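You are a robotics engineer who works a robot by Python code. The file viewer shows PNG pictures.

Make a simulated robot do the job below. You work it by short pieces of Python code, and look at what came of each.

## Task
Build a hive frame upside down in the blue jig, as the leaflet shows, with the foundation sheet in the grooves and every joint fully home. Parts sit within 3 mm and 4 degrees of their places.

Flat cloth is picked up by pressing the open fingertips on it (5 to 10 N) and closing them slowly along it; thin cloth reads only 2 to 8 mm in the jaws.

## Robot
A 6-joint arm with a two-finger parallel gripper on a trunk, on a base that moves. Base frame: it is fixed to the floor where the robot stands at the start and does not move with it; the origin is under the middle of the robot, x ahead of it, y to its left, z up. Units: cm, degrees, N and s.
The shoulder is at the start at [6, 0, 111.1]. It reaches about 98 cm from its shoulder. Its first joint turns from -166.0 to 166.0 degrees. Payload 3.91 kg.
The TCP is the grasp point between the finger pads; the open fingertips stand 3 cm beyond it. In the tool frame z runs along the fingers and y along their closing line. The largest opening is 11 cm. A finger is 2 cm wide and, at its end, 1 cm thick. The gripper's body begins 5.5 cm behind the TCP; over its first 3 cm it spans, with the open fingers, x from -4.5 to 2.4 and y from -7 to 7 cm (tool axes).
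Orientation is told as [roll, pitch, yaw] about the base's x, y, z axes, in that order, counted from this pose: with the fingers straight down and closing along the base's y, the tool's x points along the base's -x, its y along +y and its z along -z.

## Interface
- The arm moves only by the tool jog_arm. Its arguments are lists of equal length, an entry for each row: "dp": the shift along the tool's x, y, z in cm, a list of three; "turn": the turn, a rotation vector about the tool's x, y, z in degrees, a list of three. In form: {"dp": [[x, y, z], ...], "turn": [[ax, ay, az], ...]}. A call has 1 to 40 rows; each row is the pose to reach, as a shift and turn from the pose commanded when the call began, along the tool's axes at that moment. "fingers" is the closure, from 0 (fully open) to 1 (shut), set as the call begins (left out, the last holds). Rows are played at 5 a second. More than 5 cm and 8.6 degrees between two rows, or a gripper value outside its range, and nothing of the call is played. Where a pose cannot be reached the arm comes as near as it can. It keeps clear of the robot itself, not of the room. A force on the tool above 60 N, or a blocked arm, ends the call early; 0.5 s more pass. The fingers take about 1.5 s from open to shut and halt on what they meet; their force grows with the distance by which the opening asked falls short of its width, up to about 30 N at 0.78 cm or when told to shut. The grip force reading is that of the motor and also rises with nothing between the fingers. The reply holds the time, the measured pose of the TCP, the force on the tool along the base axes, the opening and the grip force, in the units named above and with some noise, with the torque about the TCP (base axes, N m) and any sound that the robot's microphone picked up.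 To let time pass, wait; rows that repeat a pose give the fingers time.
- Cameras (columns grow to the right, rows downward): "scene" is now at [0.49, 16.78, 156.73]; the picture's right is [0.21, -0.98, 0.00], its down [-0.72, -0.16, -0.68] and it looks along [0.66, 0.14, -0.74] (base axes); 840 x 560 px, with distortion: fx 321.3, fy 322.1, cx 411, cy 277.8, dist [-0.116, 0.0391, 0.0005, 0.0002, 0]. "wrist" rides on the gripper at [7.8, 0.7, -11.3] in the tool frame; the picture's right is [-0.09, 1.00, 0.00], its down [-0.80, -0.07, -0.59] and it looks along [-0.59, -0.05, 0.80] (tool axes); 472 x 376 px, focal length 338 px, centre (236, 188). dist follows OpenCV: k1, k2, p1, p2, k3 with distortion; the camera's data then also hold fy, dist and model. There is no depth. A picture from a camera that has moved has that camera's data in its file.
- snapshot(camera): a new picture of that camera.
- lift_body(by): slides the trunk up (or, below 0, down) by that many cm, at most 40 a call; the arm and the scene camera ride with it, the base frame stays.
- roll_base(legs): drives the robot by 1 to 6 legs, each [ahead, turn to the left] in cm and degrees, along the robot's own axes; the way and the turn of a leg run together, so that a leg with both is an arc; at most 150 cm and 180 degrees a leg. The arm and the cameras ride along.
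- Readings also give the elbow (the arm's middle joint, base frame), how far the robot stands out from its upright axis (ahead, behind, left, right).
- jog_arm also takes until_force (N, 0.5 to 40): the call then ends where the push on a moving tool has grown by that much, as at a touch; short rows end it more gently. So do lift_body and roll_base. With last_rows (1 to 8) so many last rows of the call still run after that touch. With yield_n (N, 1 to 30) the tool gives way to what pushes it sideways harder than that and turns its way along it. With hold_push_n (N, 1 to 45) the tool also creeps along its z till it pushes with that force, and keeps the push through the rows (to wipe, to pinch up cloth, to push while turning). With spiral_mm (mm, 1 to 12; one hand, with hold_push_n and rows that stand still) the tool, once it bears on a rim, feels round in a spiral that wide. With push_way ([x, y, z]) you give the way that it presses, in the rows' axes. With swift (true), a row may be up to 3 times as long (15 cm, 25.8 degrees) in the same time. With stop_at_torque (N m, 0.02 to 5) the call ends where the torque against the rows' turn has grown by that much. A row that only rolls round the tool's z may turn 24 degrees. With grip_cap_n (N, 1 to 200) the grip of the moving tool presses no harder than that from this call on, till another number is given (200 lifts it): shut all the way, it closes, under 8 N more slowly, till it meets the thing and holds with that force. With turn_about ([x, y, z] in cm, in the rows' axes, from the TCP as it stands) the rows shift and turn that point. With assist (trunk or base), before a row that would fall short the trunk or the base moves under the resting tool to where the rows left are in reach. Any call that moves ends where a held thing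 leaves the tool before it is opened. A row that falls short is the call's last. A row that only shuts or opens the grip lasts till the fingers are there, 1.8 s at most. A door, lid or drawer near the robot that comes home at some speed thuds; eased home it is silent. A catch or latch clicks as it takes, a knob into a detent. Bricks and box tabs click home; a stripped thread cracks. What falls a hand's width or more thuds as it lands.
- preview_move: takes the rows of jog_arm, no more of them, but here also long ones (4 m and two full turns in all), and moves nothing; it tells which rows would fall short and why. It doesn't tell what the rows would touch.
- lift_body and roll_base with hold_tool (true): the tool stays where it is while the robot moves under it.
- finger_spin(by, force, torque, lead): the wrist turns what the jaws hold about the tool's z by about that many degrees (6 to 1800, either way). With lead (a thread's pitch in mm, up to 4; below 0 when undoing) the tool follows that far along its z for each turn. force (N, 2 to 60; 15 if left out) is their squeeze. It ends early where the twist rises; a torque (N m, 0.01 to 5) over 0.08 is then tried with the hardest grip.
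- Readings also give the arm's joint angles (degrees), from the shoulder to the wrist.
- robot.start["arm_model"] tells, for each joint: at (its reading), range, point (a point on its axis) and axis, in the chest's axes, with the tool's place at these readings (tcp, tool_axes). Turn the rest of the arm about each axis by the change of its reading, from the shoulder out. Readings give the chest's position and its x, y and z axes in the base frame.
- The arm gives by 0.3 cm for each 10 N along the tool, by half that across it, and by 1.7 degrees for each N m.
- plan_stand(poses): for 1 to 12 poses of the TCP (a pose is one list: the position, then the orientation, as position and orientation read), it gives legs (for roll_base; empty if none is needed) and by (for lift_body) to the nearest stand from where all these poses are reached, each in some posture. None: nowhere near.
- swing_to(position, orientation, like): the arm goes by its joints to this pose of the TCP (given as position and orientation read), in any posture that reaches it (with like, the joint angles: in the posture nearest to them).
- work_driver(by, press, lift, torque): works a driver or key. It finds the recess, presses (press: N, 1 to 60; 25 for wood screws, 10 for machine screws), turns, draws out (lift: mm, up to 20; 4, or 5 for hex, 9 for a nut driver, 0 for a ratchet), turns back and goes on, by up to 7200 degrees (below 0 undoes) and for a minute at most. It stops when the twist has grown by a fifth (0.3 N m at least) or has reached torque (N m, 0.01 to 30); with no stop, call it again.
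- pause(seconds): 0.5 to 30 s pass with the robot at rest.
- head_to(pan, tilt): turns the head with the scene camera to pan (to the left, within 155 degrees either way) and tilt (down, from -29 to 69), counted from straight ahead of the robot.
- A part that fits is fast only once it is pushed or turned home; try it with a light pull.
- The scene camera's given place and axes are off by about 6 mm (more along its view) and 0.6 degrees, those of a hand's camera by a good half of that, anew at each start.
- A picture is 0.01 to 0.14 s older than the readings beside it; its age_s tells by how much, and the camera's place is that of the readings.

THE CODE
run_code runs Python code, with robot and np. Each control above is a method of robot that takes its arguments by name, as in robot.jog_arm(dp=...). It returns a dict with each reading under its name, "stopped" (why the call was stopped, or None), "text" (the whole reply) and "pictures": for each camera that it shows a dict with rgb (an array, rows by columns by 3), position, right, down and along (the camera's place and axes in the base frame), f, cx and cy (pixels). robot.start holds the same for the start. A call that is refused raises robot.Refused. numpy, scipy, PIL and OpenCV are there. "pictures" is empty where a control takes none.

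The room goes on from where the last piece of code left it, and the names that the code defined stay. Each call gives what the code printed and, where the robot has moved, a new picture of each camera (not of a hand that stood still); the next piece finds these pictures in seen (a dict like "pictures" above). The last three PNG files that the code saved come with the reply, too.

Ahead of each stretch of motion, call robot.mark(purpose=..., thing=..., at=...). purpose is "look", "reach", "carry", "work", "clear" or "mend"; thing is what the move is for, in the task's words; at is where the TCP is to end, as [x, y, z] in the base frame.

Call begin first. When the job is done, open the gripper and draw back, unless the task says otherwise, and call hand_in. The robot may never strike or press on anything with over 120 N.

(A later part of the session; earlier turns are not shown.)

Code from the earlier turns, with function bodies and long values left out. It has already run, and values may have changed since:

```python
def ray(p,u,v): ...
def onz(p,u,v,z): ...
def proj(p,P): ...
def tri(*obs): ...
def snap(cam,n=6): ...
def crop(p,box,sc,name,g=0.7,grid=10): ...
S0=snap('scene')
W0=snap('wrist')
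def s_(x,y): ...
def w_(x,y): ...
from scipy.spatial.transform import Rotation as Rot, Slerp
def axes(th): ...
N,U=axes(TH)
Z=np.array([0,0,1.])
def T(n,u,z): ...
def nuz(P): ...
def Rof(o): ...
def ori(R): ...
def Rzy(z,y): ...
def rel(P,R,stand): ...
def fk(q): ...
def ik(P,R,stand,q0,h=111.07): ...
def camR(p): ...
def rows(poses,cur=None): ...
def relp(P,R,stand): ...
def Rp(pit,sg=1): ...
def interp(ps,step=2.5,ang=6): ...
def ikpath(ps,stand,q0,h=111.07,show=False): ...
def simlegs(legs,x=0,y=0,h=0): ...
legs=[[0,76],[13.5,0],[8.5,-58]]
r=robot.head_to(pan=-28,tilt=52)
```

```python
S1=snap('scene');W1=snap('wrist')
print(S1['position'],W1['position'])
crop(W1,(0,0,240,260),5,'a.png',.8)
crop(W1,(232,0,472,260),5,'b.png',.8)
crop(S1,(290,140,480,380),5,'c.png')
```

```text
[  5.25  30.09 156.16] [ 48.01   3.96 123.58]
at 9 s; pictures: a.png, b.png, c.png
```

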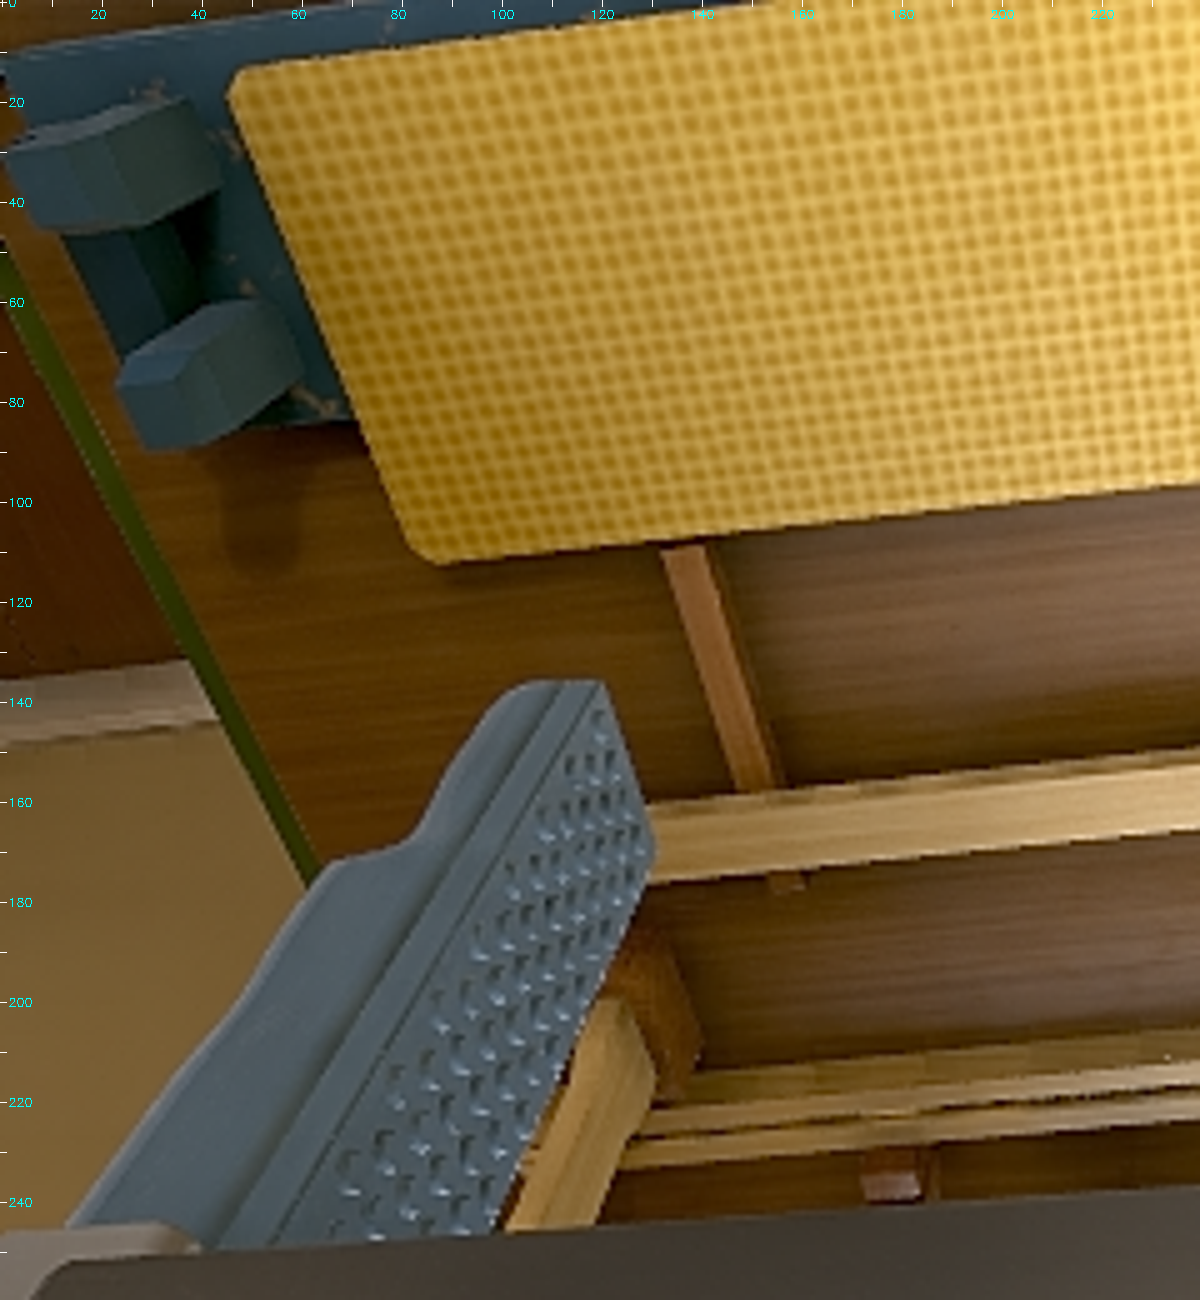

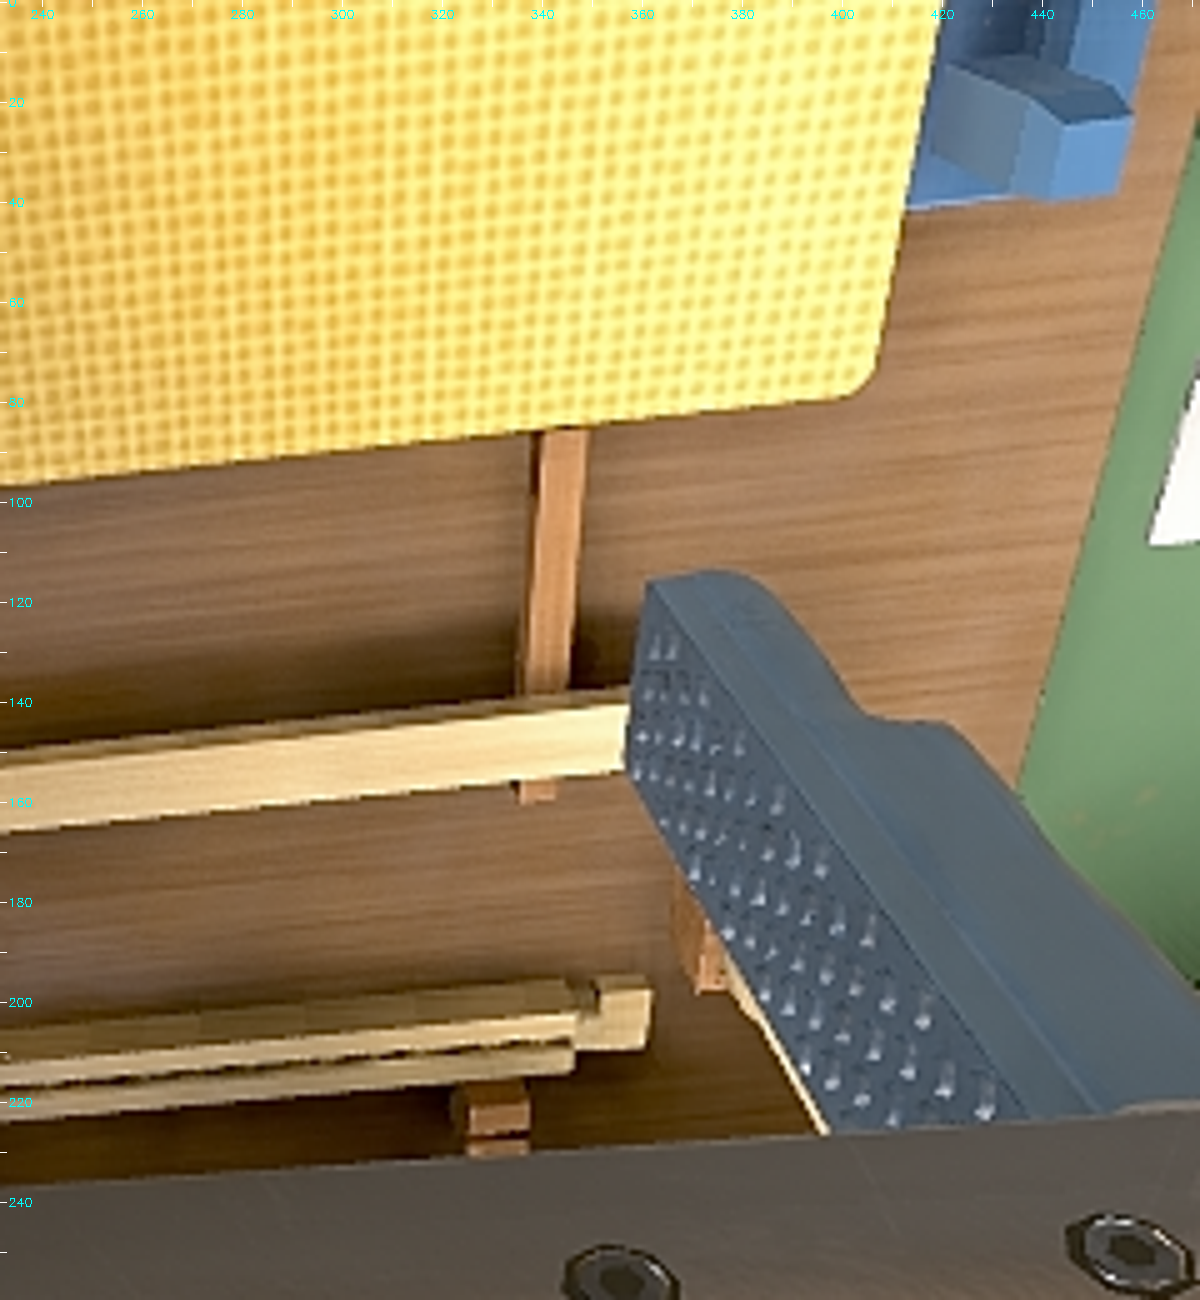

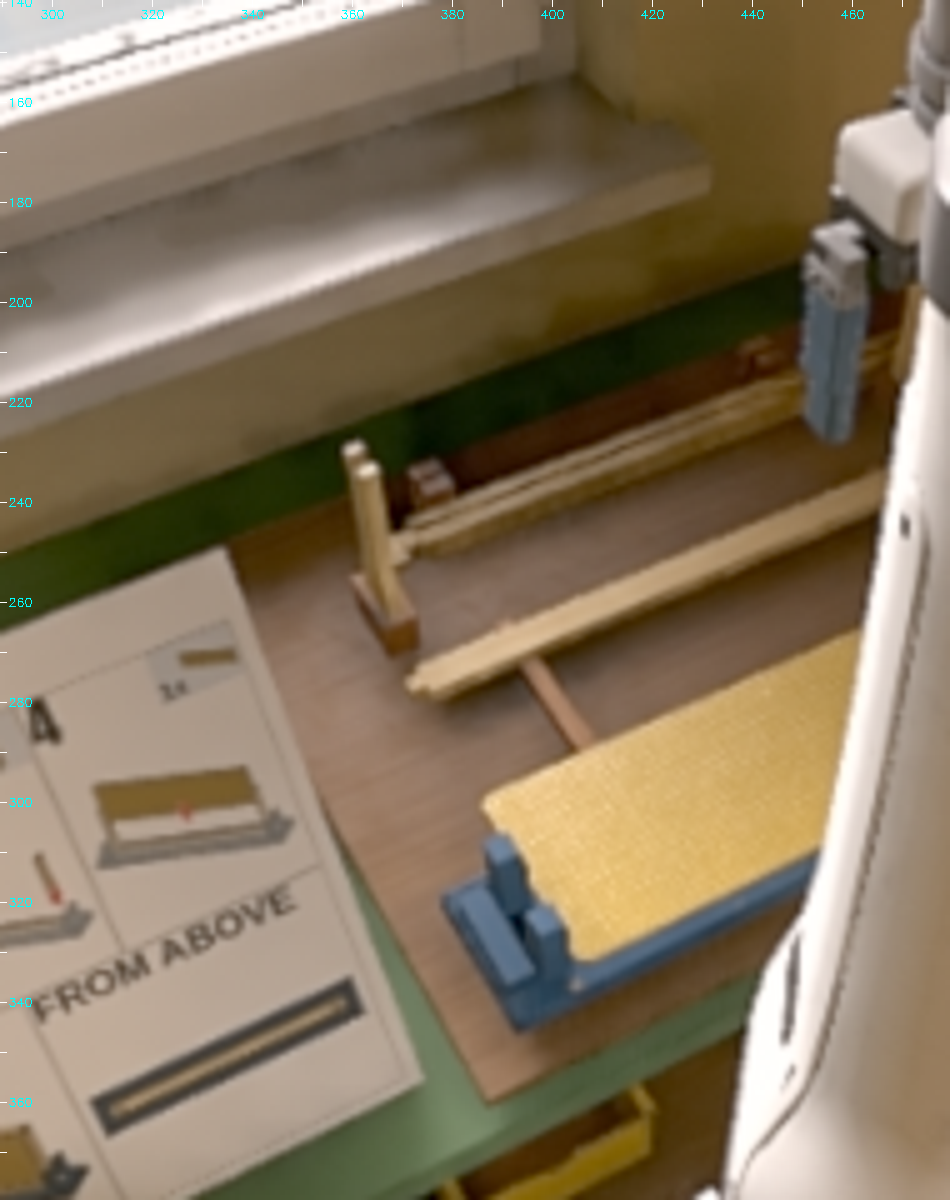

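```python
def mk(name,x0,y0,sc): return lambda x,y:(name,x0+x/sc-.5,y0+y/sc-.5)
V={'S0':S0,'W0':W0,'S1':S1,'W1':W1}
s0=mk('S0',385,220,6);w0=mk('W0',240,60,5);a1=mk('W1',0,0,5);b1=mk('W1',232,0,5);s1=mk('S1',290,140,5)
OBS={
'shNR':[s0(1105,664),w0(420,480),a1(214,70)],
'shFR':[s0(1008,470),w0(511,772),a1(417,567)],
'shFL':[s0(193,539),b1(872,396),s1(478,797)],
'shNL':[s0(222,752),s1(581,966)],
'matNR':[s0(1272,730),w0(116,455)],
'matNL':[s0(66,860),s1(490,1103)],
'jigNL':[s0(128,800),s1(522,1032)],
'railRend':[a1(788,890)],
'railLend':[b1(537,801),s1(505,622),s0(307,365)],
'postFRtop_farin':[a1(193,447),w0(473,763)],
'postFRtop_farout':[a1(143,450),w0(424,779)],
'postFLtop':[b1(1092,158),s0(179,588),s1(504,848)],
'rackLslot':[b1(498,1136),s0(289,183),s1(430,473)],
'rackRslot':[a1(891,1204),s0(724,155),s1(760,352)],
'topLgroove':[b1(575,1040),s0(248,232),s1(408,527)],
'sill':[('S0',504.5,206),s1(708,160)],
'sideLtopN':[s0(188,143),s1(368,469)],
'sideLtopF':[s0(183,118),s1(354,448)],
'botL':[s0(168,393),s1(405,682)],
}
def T3(o): P,e=tri(*[(V[a],u,v) for a,u,v in o]);return nuz(P),e
for k,o in OBS.items():
    if len(o)>1:
        ww=[x for x in o if x[0][0]=='W']
        print(k,T3(o), T3(ww) if len(ww)>1 else '')
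def OZ(o,z): return nuz(onz(V[o[0]],o[1],o[2],z))
for k in ('shNR','shFR','shFL'): print(k,[OZ(o,81.5) for o in OBS[k]])
```

```text
shNR (array([ 50.87, -33.98,  80.83]), [0.73, 0.38, 0.43]) (array([ 51.2 , -33.79,  80.99]), [0.12, 0.12])
shFR (array([ 62.93, -33.94,  80.94]), [0.81, 0.34, 0.5]) (array([ 63.38, -33.82,  80.97]), [0.06, 0.06])
shFL (array([63.11,  8.48, 80.28]), [0.46, 0.59, 0.15]) 
shNL (array([51.26,  8.2 , 78.99]), [0.05, 0.05]) 
matNR (array([ 46.75, -41.67,  79.9 ]), [0.58, 0.58]) 
matNL (array([47.34, 15.77, 77.35]), [0.09, 0.09]) 
jigNL (array([49.55, 12.7 , 78.47]), [0.01, 0.01]) 
railLend (array([74.61,  0.98, 79.7 ]), [0.78, 0.28, 0.54]) 
postFRtop_farin (array([ 57.97, -35.03,  85.95]), [0.19, 0.19]) (array([ 57.97, -35.03,  85.95]), [0.19, 0.19])
postFRtop_farout (array([ 58.07, -36.43,  85.76]), [0.07, 0.07]) (array([ 58.07, -36.43,  85.76]), [0.07, 0.07])
postFLtop (array([56.62,  9.9 , 85.12]), [0.56, 0.33, 0.28]) 
rackLslot (array([86.59,  0.17, 81.89]), [0.51, 0.43, 0.16]) 
rackRslot (array([ 87.91, -26.41,  80.53]), [0.8, 0.46, 0.43]) 
topLgroove (array([84.25,  2.91, 80.3 ]), [0.36, 0.39, 0.21]) 
sill (array([ 97.26, -27.29,  90.44]), [0.07, 0.07]) 
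sideLtopN (array([79.05,  6.76, 91.62]), [0.01, 0.01]) 
sideLtopF (array([80.98,  6.8 , 91.65]), [0.01, 0.01]) 
botL (array([73.79,  8.28, 78.6 ]), [0.04, 0.04]) 
shNR [array([ 49.72, -33.7 ,  81.5 ]), array([ 50.75, -33.74,  81.5 ]), array([ 51.23, -33.63,  81.5 ])]
shFR [array([ 61.57, -33.61,  81.5 ]), array([ 62.8, -33.8,  81.5]), array([ 63.22, -33.59,  81.5 ])]
shFL [array([61.73,  8.36, 81.5 ]), array([63.2 ,  8.31, 81.5 ]), array([62.15,  8.81, 81.5 ])]
at 9 s; pictures: none, as the robot has not moved
```

```python
print('jig back',OZ(a1(300,422),80.7),OZ(b1(950,207),80.7),'front',OZ(a1(200,34),80.7),OZ(w0(400,447),80.7),'table edge',OZ(w0(400,285),79.2),'mat edge',OZ(w0(400,340),79.5))
print('bottom bar',OZ(b1(300,737),82),OZ(b1(300,805),82),'rail end',OZ(b1(537,801),81),OZ(a1(788,890),81))
LOG=[(robot.start['position'],robot.start['orientation'],W0),(r['position'],r['orientation'],W1)]
def fitHE():
    global HEt,HER
    HER=Rot.from_matrix([Rof(o).T@camR(p) for P,o,p in LOG]).mean().as_matrix()
    ts=np.array([(camR(p)@HER.T).T@(p['position']-np.array(P)) for P,o,p in LOG]);HEt=ts.mean(0);return ts
fitHE();print(HEt,HER.T.round(3))
def toolpose(p=None):
    p=p or robot.snapshot(camera='wrist')['pictures']['wrist']
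    R=camR(p)@HER.T;return p['position']-R@HEt,R
def smooth(ps,v=3.0,w=7.0,blend=3.0):
    # waypoints -> rows on a path with rounded corners and eased ends
    d=interp(ps,v/20,w/20);d=[ps[0]]+d
    P=np.array([x[0] for x in d]);Rm=np.array([x[1] for x in d])
    k=int(blend/(v/20))
    if len(ps)>2 and k>0:
        P2=P.copy();R2=Rm.copy()
        for i in range(len(P)):
            j=min(k,i,len(P)-1-i);P2[i]=P[i-j:i+j+1].mean(0);R2[i]=Rot.from_matrix(Rm[i-j:i+j+1]).mean().as_matrix()
        P,Rm=P2,R2
    L=(len(P)-1)/20;n=int(np.ceil(L+(2 if L>2 else 1 if L>.5 else 0)))
    sp=np.minimum(1,np.minimum(np.arange(1,n+1),np.arange(n,0,-1))/3);s=np.cumsum(sp)/sp.sum()*(len(P)-1)
    sl=Slerp(np.arange(len(P)),Rot.from_matrix(Rm));s=np.minimum(s,len(P)-1)
    return [(np.array([np.interp(x,np.arange(len(P)),P[:,a]) for a in range(3)]),sl(x).as_matrix()) for x in s]
def rep(r,Rt=None):
    p=r['pictures'].get('wrist') if r.get('pictures') else None
    P,R=toolpose(p)
    if p is not None: LOG.append((r['position'],r['orientation'],{k:v for k,v in p.items() if k!='rgb'}))
    print('t',r['time_s'],'tcp',nuz(P),'read',nuz(r['position']),'rot err',None if Rt is None else nuz(Rot.from_matrix(R@Rt.T).as_rotvec(degrees=True)),'F',nuz(r['force']),'M',nuz(r['moment']),'w',r['width'],r['finger_force'],'stop',r['stopped'],{k:r[k] for k in r if k not in robot.start})
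def go(*wps,v=3.0,w=7.0,blend=3.0,hold=0,**kw):
    cur=toolpose();ps=[cur]
    for x in wps:
        ps.append((np.array(x[0],float),x[1]) if isinstance(x,tuple) else (np.array(x,float),ps[-1][1]))
    rs=smooth(ps,v,w,blend);rs+= [rs[-1]]*hold
    assert len(rs)<=40,len(rs)
    dp,tu=rows(rs,cur)
    pv=robot.preview_move(dp=dp,turn=tu)['text']
    assert 'every row is in reach' in pv,pv
    r=robot.jog_arm(dp=dp,turn=tu,**kw);rep(r,ps[-1][1]);return r
RU=Rzy(-Z,U);RN=Rp(90)
robot.mark(purpose='reach',thing='foundation sheet',at=list(T(57.3,-12.7,84)))
r=go((T(57.3,-12.7,88),RU));V['W2']=snap('wrist')
```

```text
jig back [ 59.36 -35.51  80.7 ] [59.06  9.68 80.7 ] front [ 50.58 -34.04  80.7 ] [ 49.96 -33.96  80.7 ] table edge [ 45.81 -32.56  79.2 ] mat edge [ 47.31 -33.01  79.5 ]
bottom bar [71.14 -6.08 82.  ] [73.39 -6.11 82.  ] rail end [74.65  0.98 81.  ] [ 74.87 -26.52  81.  ]
[  7.96163497   0.69217973 -11.46743835] [[-0.087  0.996  0.001]
 [-0.8   -0.07  -0.595]
 [-0.593 -0.053  0.803]]
t 12.5 tcp [ 57.39 -12.66  87.84] read [ 57.33 -12.71  88.02] rot err [ 0.19  0.31 -0.1 ] F [-0.63 -0.   -0.1 ] M [ 0.01  0.02 -0.03] w 11.01 0.1 stop None {"joints allow a turn about the tool's z of": [210.0, -130.0]}
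at 13 s; pictures: scene, wrist
```

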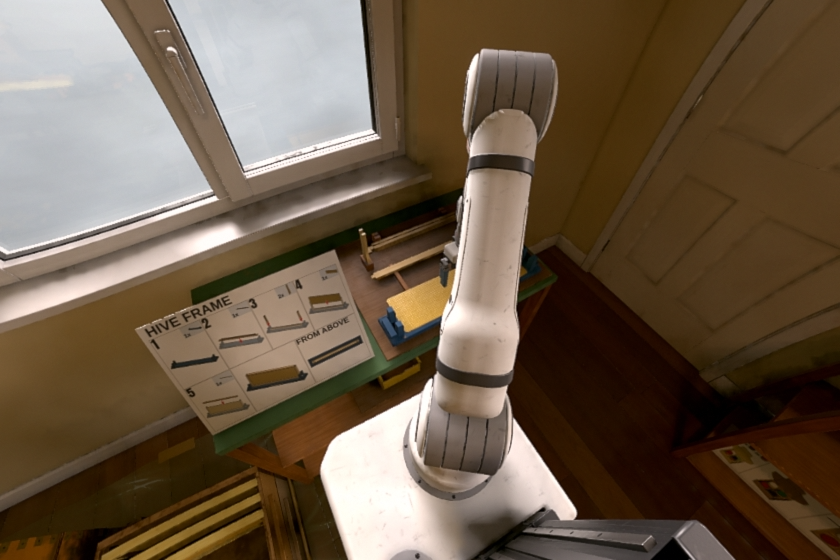

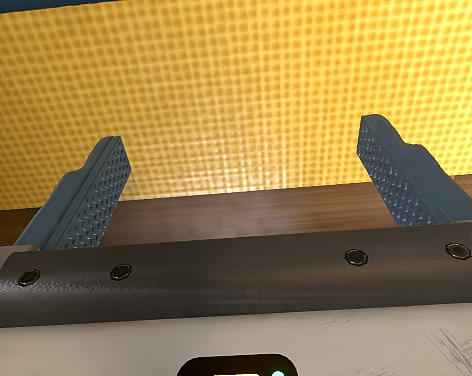

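```python
print(r['text']); print(r['pictures'].keys())
print(ori(toolpose()[1]), toolpose()[0])
x=robot.snapshot(camera='wrist');print(x.keys(),x['text'])
crop(V['W2'],(0,0,472,260),3,'a.png',1)
def edge_v(p,u,v0,v1):
    g=p['flt'][:,u-2:u+3].mean((1,2));d=np.abs(np.diff(g))[v0:v1];i=d.argmax();a=max(i-1,0);wt=d[a:i+2];return v0+.5+(np.arange(a,a+len(wt))*wt).sum()/wt.sum()
for u,v0,v1 in [(20,3,20),(80,0,12),(150,190,205),(240,182,198),(340,175,190)]:
    v=edge_v(V['W2'],u,v0,v1);print(u,v,OZ(('W2',u,v),81))
```

```text
time_s: 12.5
position: [58.43, 5.83, 88.02]
orientation: [0.1, 0.1, 18.0]
force: [-0.6, -0.2, -0.1]
moment: [0.0, 0.02, -0.03]
width: 11.01
finger_force: 0.1
joint angles: [36.8, 37.5, 0.0, 117.7, -0.2, 24.9, -37.5]
elbow: [40.64, 12.73, 140.41]
joints allow a turn about the tool's z of: [210.0, -130.0]
trunk travel left (down, up): [-53.6, 7.4]
robot x, y, heading: [9.08, 20.04, 16.8]
stands out: [49.0, 26.0, 26.3, 35.0]
chest position: [9.09, 19.68, 111.07]
chest axes: [[0.9558, 0.2939, -0.0001], [-0.2939, 0.9558, 0.0026], [0.0009, -0.0024, 1.0]]
head pan, tilt: [-28.1, 52.1]
dict_keys([])
[ 0.19396289  0.31187693 18.09735662] [58.47127067  5.89267918 87.83711686]
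dict_keys(['stopped', 'text', 'taken', 'pictures']) taken
20 11.37181039702448 [ 51.31 -22.68  81.  ]
80 4.2380757060822685 [ 51.27 -19.67  81.  ]
150 198.4733109525808 [ 63.23 -19.15  81.  ]
240 191.61827728111254 [ 63.2  -12.92  81.  ]
340 183.52187445459305 [63.13 -6.22 81.  ]
at 13 s; pictures: a.png
```

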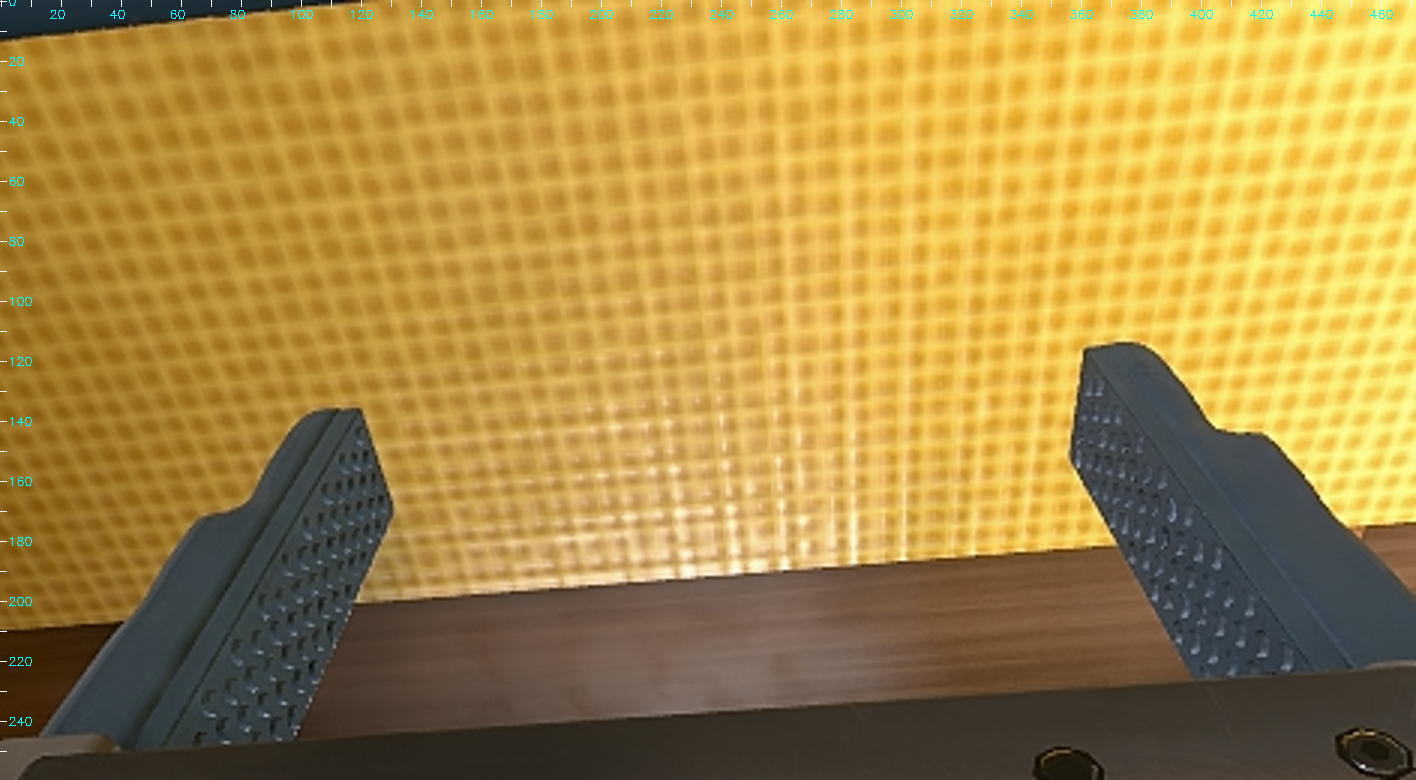

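```python
def fkr(r):
    P,R=fk(r['joint angles']);C=np.array(r['chest axes']).T;return np.array(r['chest position'])+C@P,C@R
for i in range(2):
    x=robot.pause(seconds=.5);p=robot.snapshot(camera='wrist')['pictures']['wrist']
    print(x['position'],x['orientation'],x['force'],'cam',toolpose(p)[0].round(2),ori(toolpose(p)[1]).round(2),'fk',fkr(x)[0].round(2),ori(fkr(x)[1]).round(2),Rof(x['orientation']).T@(p['position']-x['position']))
x=robot.start;print(x['position'],fkr(x)[0],ori(fkr(x)[1]))
```

```text
[58.43, 5.83, 88.03] [0.2, 0.2, 18.1] [-0.5, -0.1, -0.2] cam [58.47  5.89 87.84] [ 0.2   0.31 18.11] fk [58.34  5.87 87.94] [ 0.14  0.13 17.98] [  7.8829261    0.73038437 -11.29007152]
[58.44, 5.83, 88.03] [0.2, 0.2, 18.1] [0.6, -0.4, -0.5] cam [58.47  5.89 87.84] [ 0.2   0.31 18.12] fk [58.34  5.87 87.94] [ 0.14  0.13 17.98] [  7.89243119   0.733491   -11.29002749]
[40.53, -27.3, 112.01] [ 40.5857401  -27.22818292 112.03211321] [-0.0062088  -0.00210744  0.00573   ]
at 14 s; pictures: scene, wrist
```

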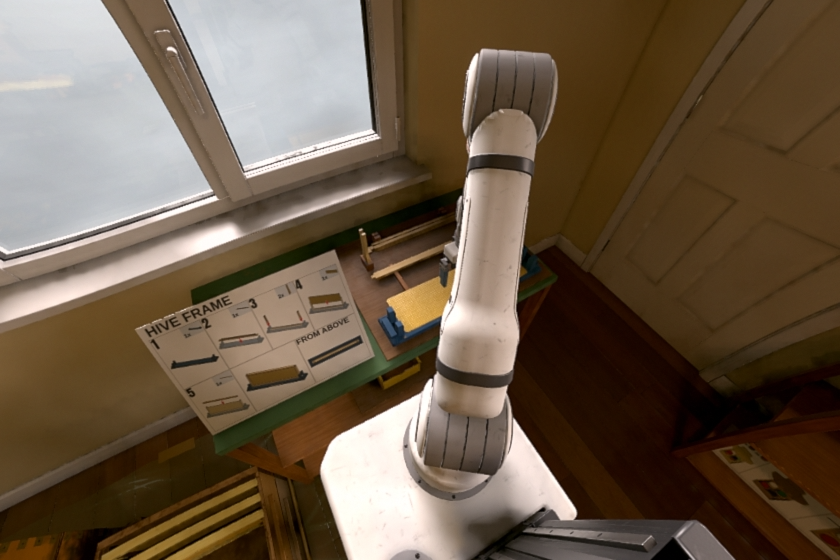

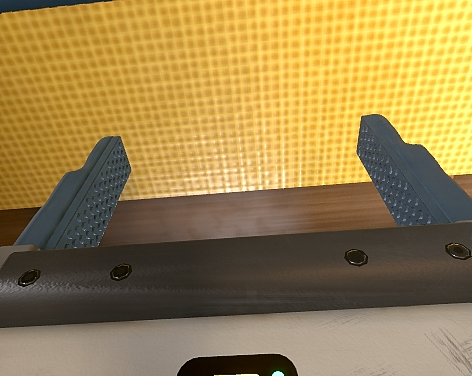

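```python
r=go((T(57.6,-12.7,83.2),RU),v=.5,until_force=3);V['W3']=snap('wrist')
```

```text
t 16.4 tcp [ 57.38 -12.71  83.63] read [ 57.37 -12.65  83.74] rot err [ 0.1  -0.18  0.26] F [-0.16 -0.16  0.9 ] M [ 0.02 -0.01 -0.03] w 11.01 0.1 stop stopped in row 12: the force on the tool changed by as much as was asked; the commanded pose now lies on the row's line, as far along as the tool got {"joints allow a turn about the tool's z of": [210.0, -130.0], 'stopped in row 12': "the force on the tool changed by as much as was asked; the commanded pose now lies on the row's line, as far along as the tool got"}
at 16 s; pictures: scene, wrist
```

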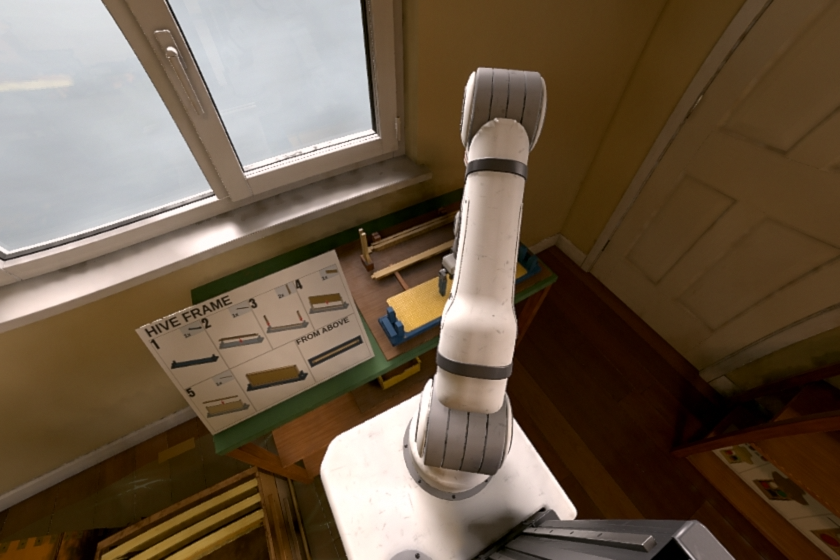

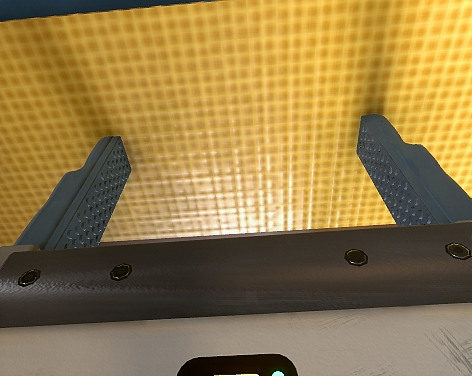

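```python
def rep(r,Rt=None):
    P,R=toolpose()
    LOG.append((r['position'],r['orientation'],P,ori(R),fkr(r)[0]))
    ex={k:r[k] for k in r if k not in robot.start and not k.startswith('joints allow') and not k.startswith('stopped')}
    print('t',r['time_s'],'tcp',nuz(P),'read',nuz(r['position']),'rot err',None if Rt is None else nuz(Rot.from_matrix(R@Rt.T).as_rotvec(degrees=True)),'F',nuz(r['force']),'M',nuz(r['moment']),'w',r['width'],r['finger_force'],'stop',(r['stopped'] or '')[:200],ex)
print(OZ(('W3',2,0),80.35),[OZ(('W3',u,edge_v(V['W3'],u,0,26)),80.65) for u in (10,100,180)])
P,R=toolpose()
robot.mark(purpose='work',thing='foundation sheet',at=list(P-5.6*N))
r=go((P-5.6*N-0.1*Z,RU),v=.5,hold_push_n=5);V['W4']=snap('wrist')
```

```text
[ 50.59 -21.19  80.35] [array([ 51.23, -21.02,  80.65]), array([ 51.25, -17.45,  80.65]), array([ 51.26, -14.35,  80.65])]
t 19.5 tcp [ 52.08 -12.44  83.71] read [ 52.03 -12.55  83.72] rot err [ 0.02 -0.16  0.18] F [2.05 0.8  5.3 ] M [ 0.21 -0.01 -0.06] w 11.01 0.0 stop  {}
at 19 s; pictures: scene, wrist
```

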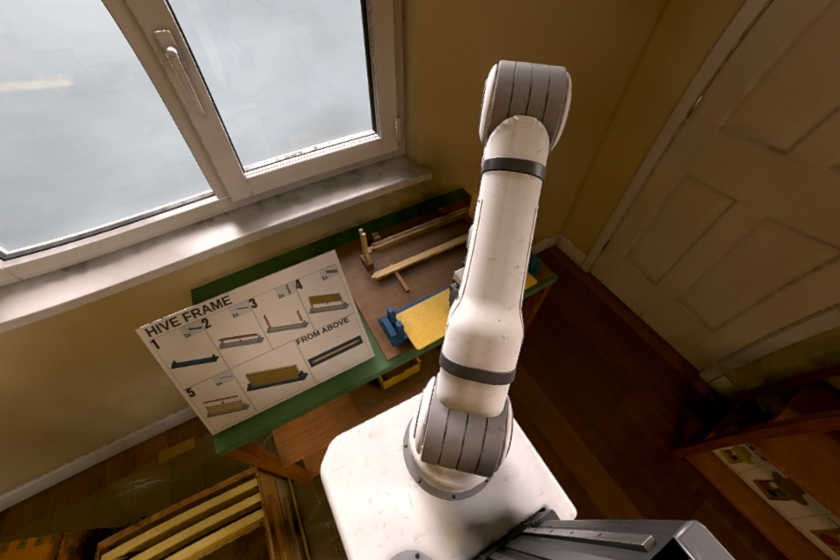

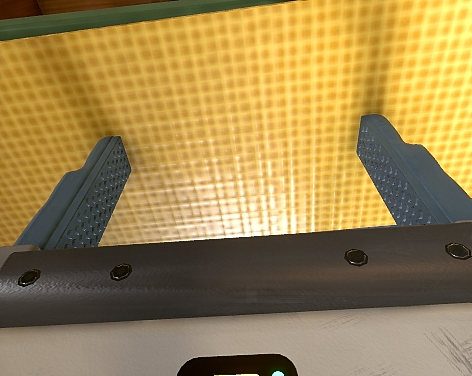

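```python
def edge_c(p,u,v0,v1,ch=0):
    g=p['flt'][:,u-2:u+3,ch].mean(1);d=np.abs(np.diff(g))[v0:v1];i=d.argmax();a=max(i-1,0);wt=d[a:i+2];return v0+.5+(np.arange(a,a+len(wt))*wt).sum()/wt.sum()
print([OZ(('W4',u,edge_c(V['W4'],u,0,50)),80.68) for u in (10,100,180,260)])
crop(V['W4'],(0,0,330,100),4,'a.png',.8)
V['S4']=snap('scene');crop(V['S4'],(350,220,570,380),6,'b.png')
```

```text
[array([ 46.64, -21.15,  80.68]), array([ 46.5 , -17.39,  80.68]), array([ 46.36, -14.16,  80.68]), array([ 46.25, -11.05,  80.68])]
at 19 s; pictures: a.png, b.png
```

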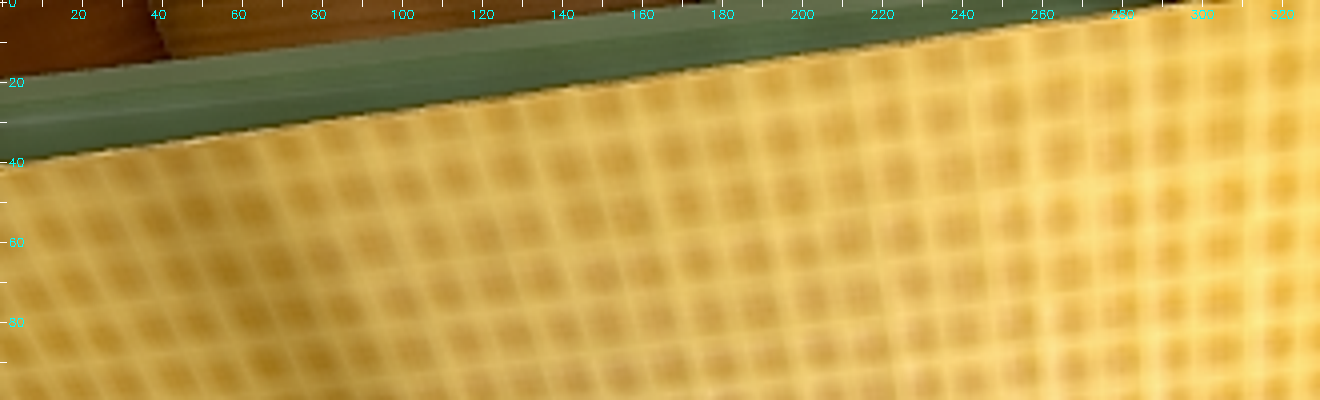

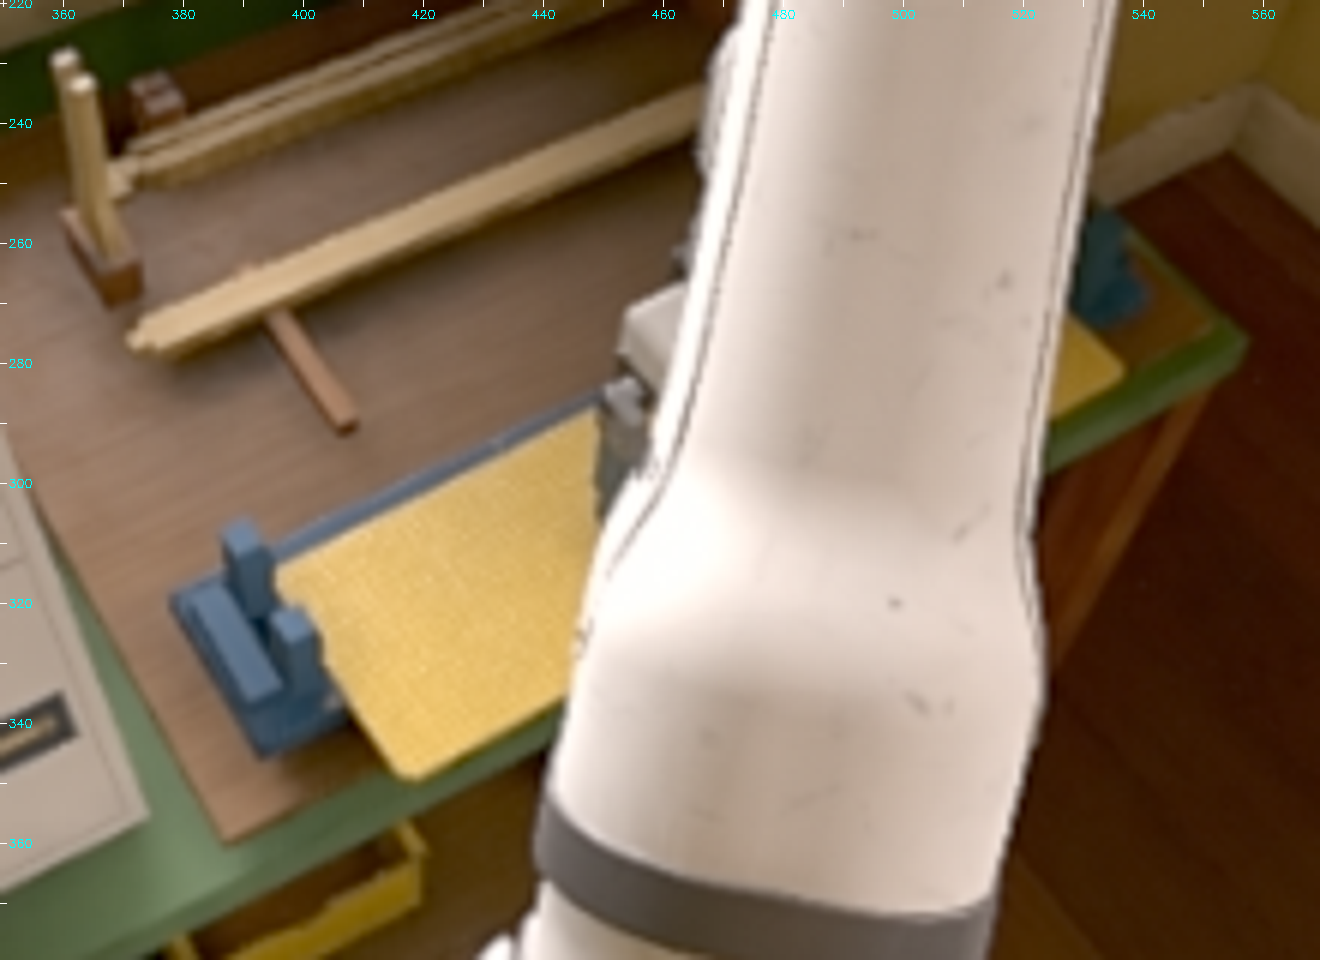

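```python
def rot(ax,deg): return Rot.from_rotvec(np.array(ax)*np.radians(deg)).as_matrix()
print('table edge',OZ(('W4',2,30),79.1),OZ(('W4',150,12.5),79.1))
P,R=toolpose()
robot.mark(purpose='work',thing='foundation sheet',at=list(P-.85*N))
r=go((P-.1*N,rot(N,.5)@RU),(P-.85*N,rot(N,.5)@RU),v=.2,w=.25,blend=0,hold_push_n=5);V['W5']=snap('wrist')
print([OZ(('W5',u,edge_c(V['W5'],u,0,55)),80.68) for u in (10,100,180,260)])
```

```text
table edge [ 46.5  -22.33  79.1 ] [ 46.37 -15.67  79.1 ]
t 21.4 tcp [ 50.99 -12.48  83.65] read [ 50.94 -12.57  83.84] rot err [-0.43 -0.02 -0.24] F [ 1.36 -0.03  2.7 ] M [-0.05 -0.   -0.03] w 11.01 0.1 stop  {}
[array([ 45.51, -21.13,  80.68]), array([ 45.41, -17.37,  80.68]), array([ 45.29, -14.15,  80.68]), array([ 45.17, -11.05,  80.68])]
at 21 s; pictures: scene, wrist
```

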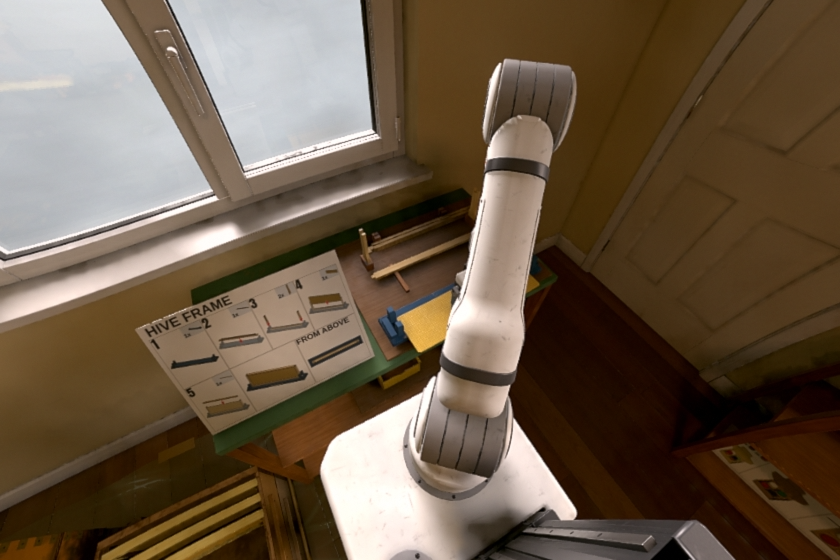

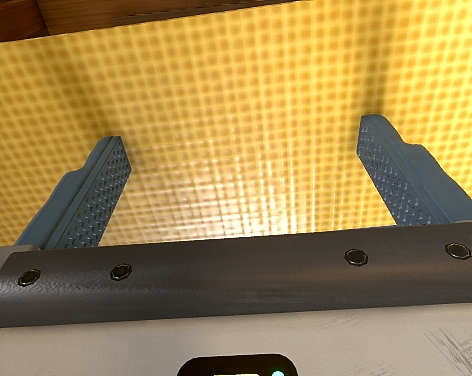

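```python
P,R=toolpose()
robot.mark(purpose='clear',thing='foundation sheet',at=list(P+2*Z))
r=go((P+2*Z+.1*N,RU),v=1)
robot.mark(purpose='reach',thing='top bar',at=list(T(83.3,-18,82.6)))
r=go((T(66,-16,102),RN),fingers=1-4.6/11);V['W6']=snap('wrist')
crop(V['W6'],(0,0,472,260),3,'a.png',.75)
```

```text
t 22.8 tcp [ 51.19 -12.62  85.61] read [ 51.06 -12.53  85.61] rot err [ 0.16  0.03 -0.2 ] F [-0.6  -0.22  0.9 ] M [-0.02 -0.   -0.02] w 11.01 0.0 stop  {}
t 26.2 tcp [ 65.92 -16.03 102.1 ] read [ 65.85 -15.97 102.16] rot err [0.24 0.04 0.31] F [ 0.6  -0.09 -0.1 ] M [ 0.01 -0.   -0.01] w 4.66 0.1 stop  {}
at 26 s; pictures: scene, wrist, a.png
```

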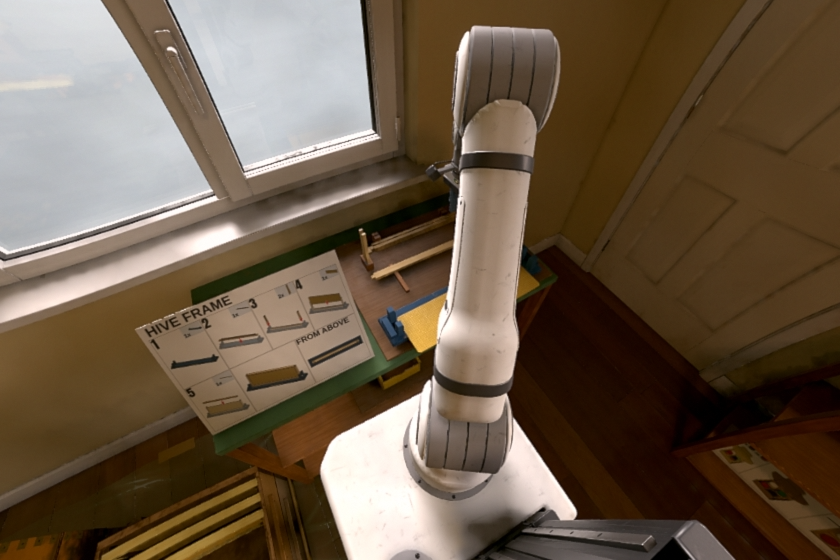

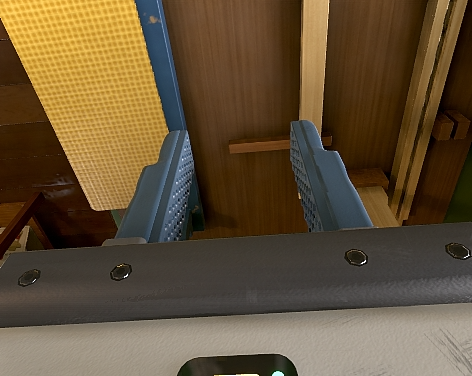

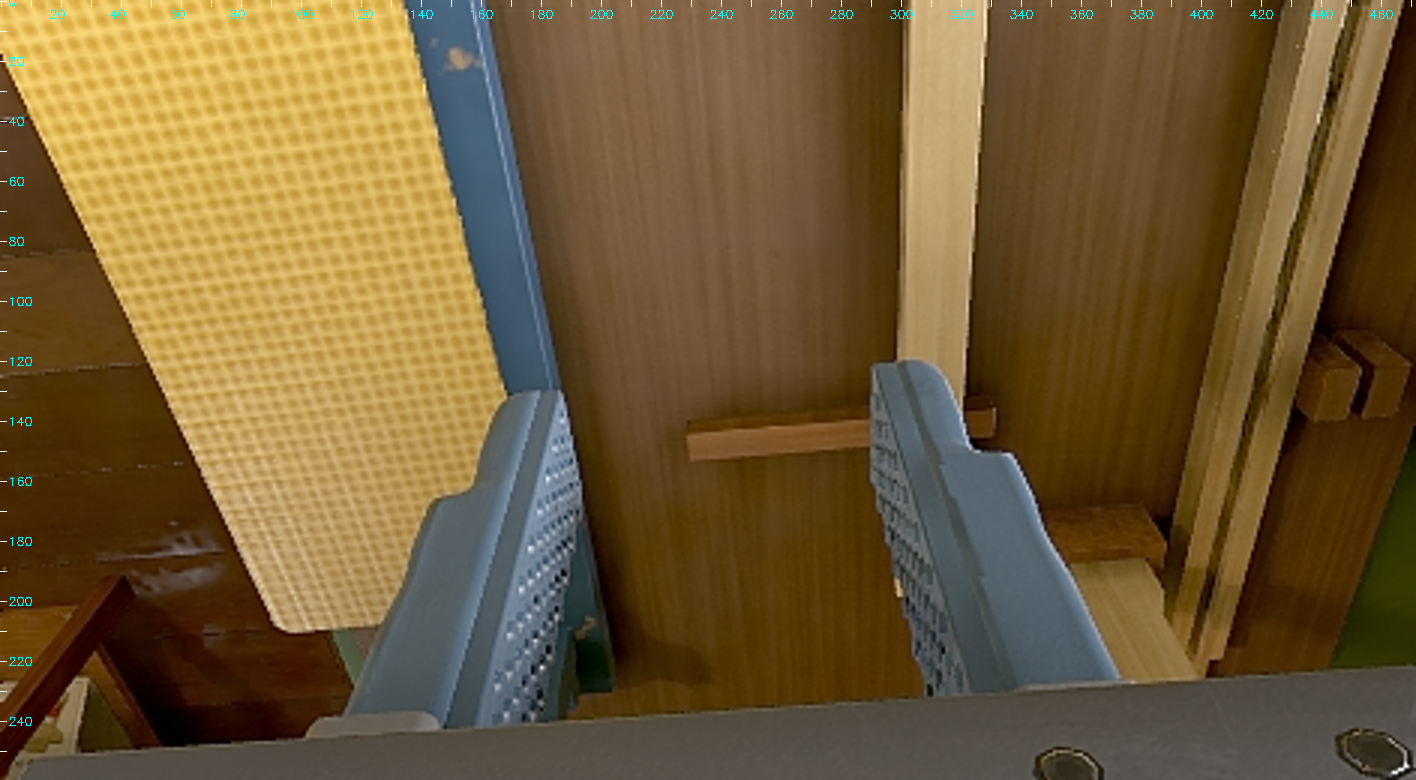

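```python
def projtool(Pt,t=None,Rm=None):
    t=HEt if t is None else t;Rm=HER if Rm is None else Rm
    c=(np.atleast_2d(Pt)-t)@Rm;return np.stack([236+337.5*c[:,0]/c[:,2],188+337.5*c[:,1]/c[:,2]],1)
w6=mk('W6',0,0,3)
FING=[((1,-5.5,3),a1(603,680)),((-1,-5.5,3),a1(657,848)),((1,5.5,3),b1(645,581)),((-1,5.5,3),b1(624,765)),((1,-2.33,3),w6(560,391)),((1,2.33,3),w6(871,365))]
for Pt,o in FING: print(Pt,projtool(Pt).round(1),projtool(Pt,np.array([7.8,.7,-11.3])).round(1),np.round(o[1:],1))
crop(V['W6'],(352,0,472,240),5.5,'a.png',.7)
print('groove',OZ(w6(1345,30),81.2),OZ(w6(1202,640),81.2),OZ(b1(575,1040),81.2),OZ(a1(700,1130),81.2))
print('rail near end',OZ(w6(688,447),80.4),'rack',OZ(w6(1362,395),81.7),OZ(a1(891,1204),81.7),OZ(b1(498,1136),81.7))
print('jig back',OZ(w6(480,30),80.38),OZ(w6(548,370),80.38),'sheet',[OZ(w6(*x),80.68) for x in [(410,30),(500,370),(5,65),(265,610),(330,630)]])
```

```text
(1, -5.5, 3) [[119.7 133.2]] [[117.5 131.8]] [120.1 135.5]
(-1, -5.5, 3) [[131.1 168.3]] [[129.2 167.4]] [130.9 169.1]
(1, 5.5, 3) [[353.9 114.5]] [[355.2 112.8]] [360.5 115.7]
(-1, 5.5, 3) [[349.1 152.1]] [[350.2 151. ]] [356.3 152.5]
(1, -2.33, 3) [[185.4 128. ]] [[184.2 126.5]] [186.2 129.8]
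(1, 2.33, 3) [[284.6 120.1]] [[284.9 118.4]] [289.8 121.2]
groove [ 84.2  -14.37  81.2 ] [ 84.81 -37.34  81.2 ] [83.91  2.81 81.2 ] [ 84.15 -31.89  81.2 ]
rail near end [ 64.15 -26.86  80.4 ] rack [ 87.78 -25.96  81.7 ] [ 87.84 -25.99  81.7 ] [87.47  0.42 81.7 ]
jig back [ 59.39 -12.46  80.38] [ 59.47 -23.34  80.38] sheet [array([ 57.42, -12.25,  80.68]), array([ 57.84, -23.07,  80.68]), array([ 45.22, -12.18,  80.68]), array([ 45.84, -33.01,  80.68]), array([ 48.22, -34.3 ,  80.68])]
at 26 s; pictures: a.png
```

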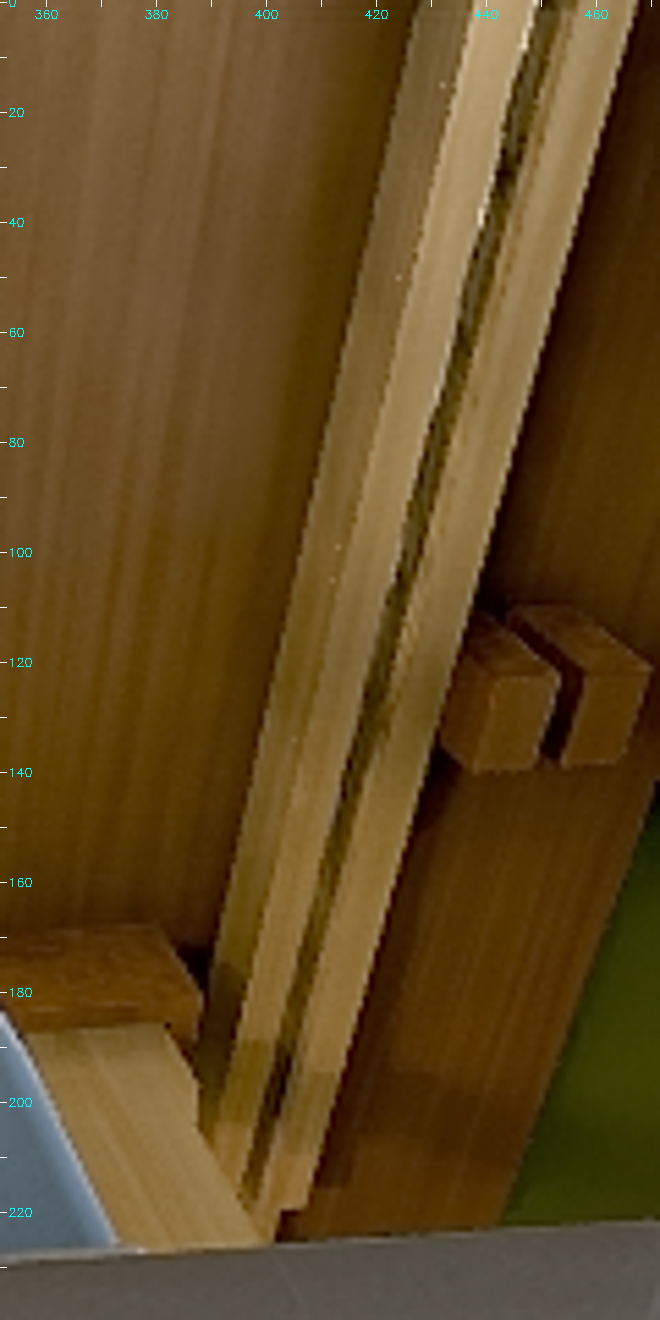

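```python
r=go((T(80,-18,97),RN),(T(84,-18.3,89),RN));V['W7']=snap('wrist')
crop(V['W7'],(0,0,472,260),3,'a.png',.75)
```

```text
t 28.9 tcp [ 84.22 -18.24  88.89] read [ 84.2  -18.21  88.86] rot err [-0.41 -0.07 -0.2 ] F [ 0.16 -0.79  0.1 ] M [ 0.03 -0.03 -0.03] w 4.66 0.0 stop  {}
at 29 s; pictures: scene, wrist, a.png
```

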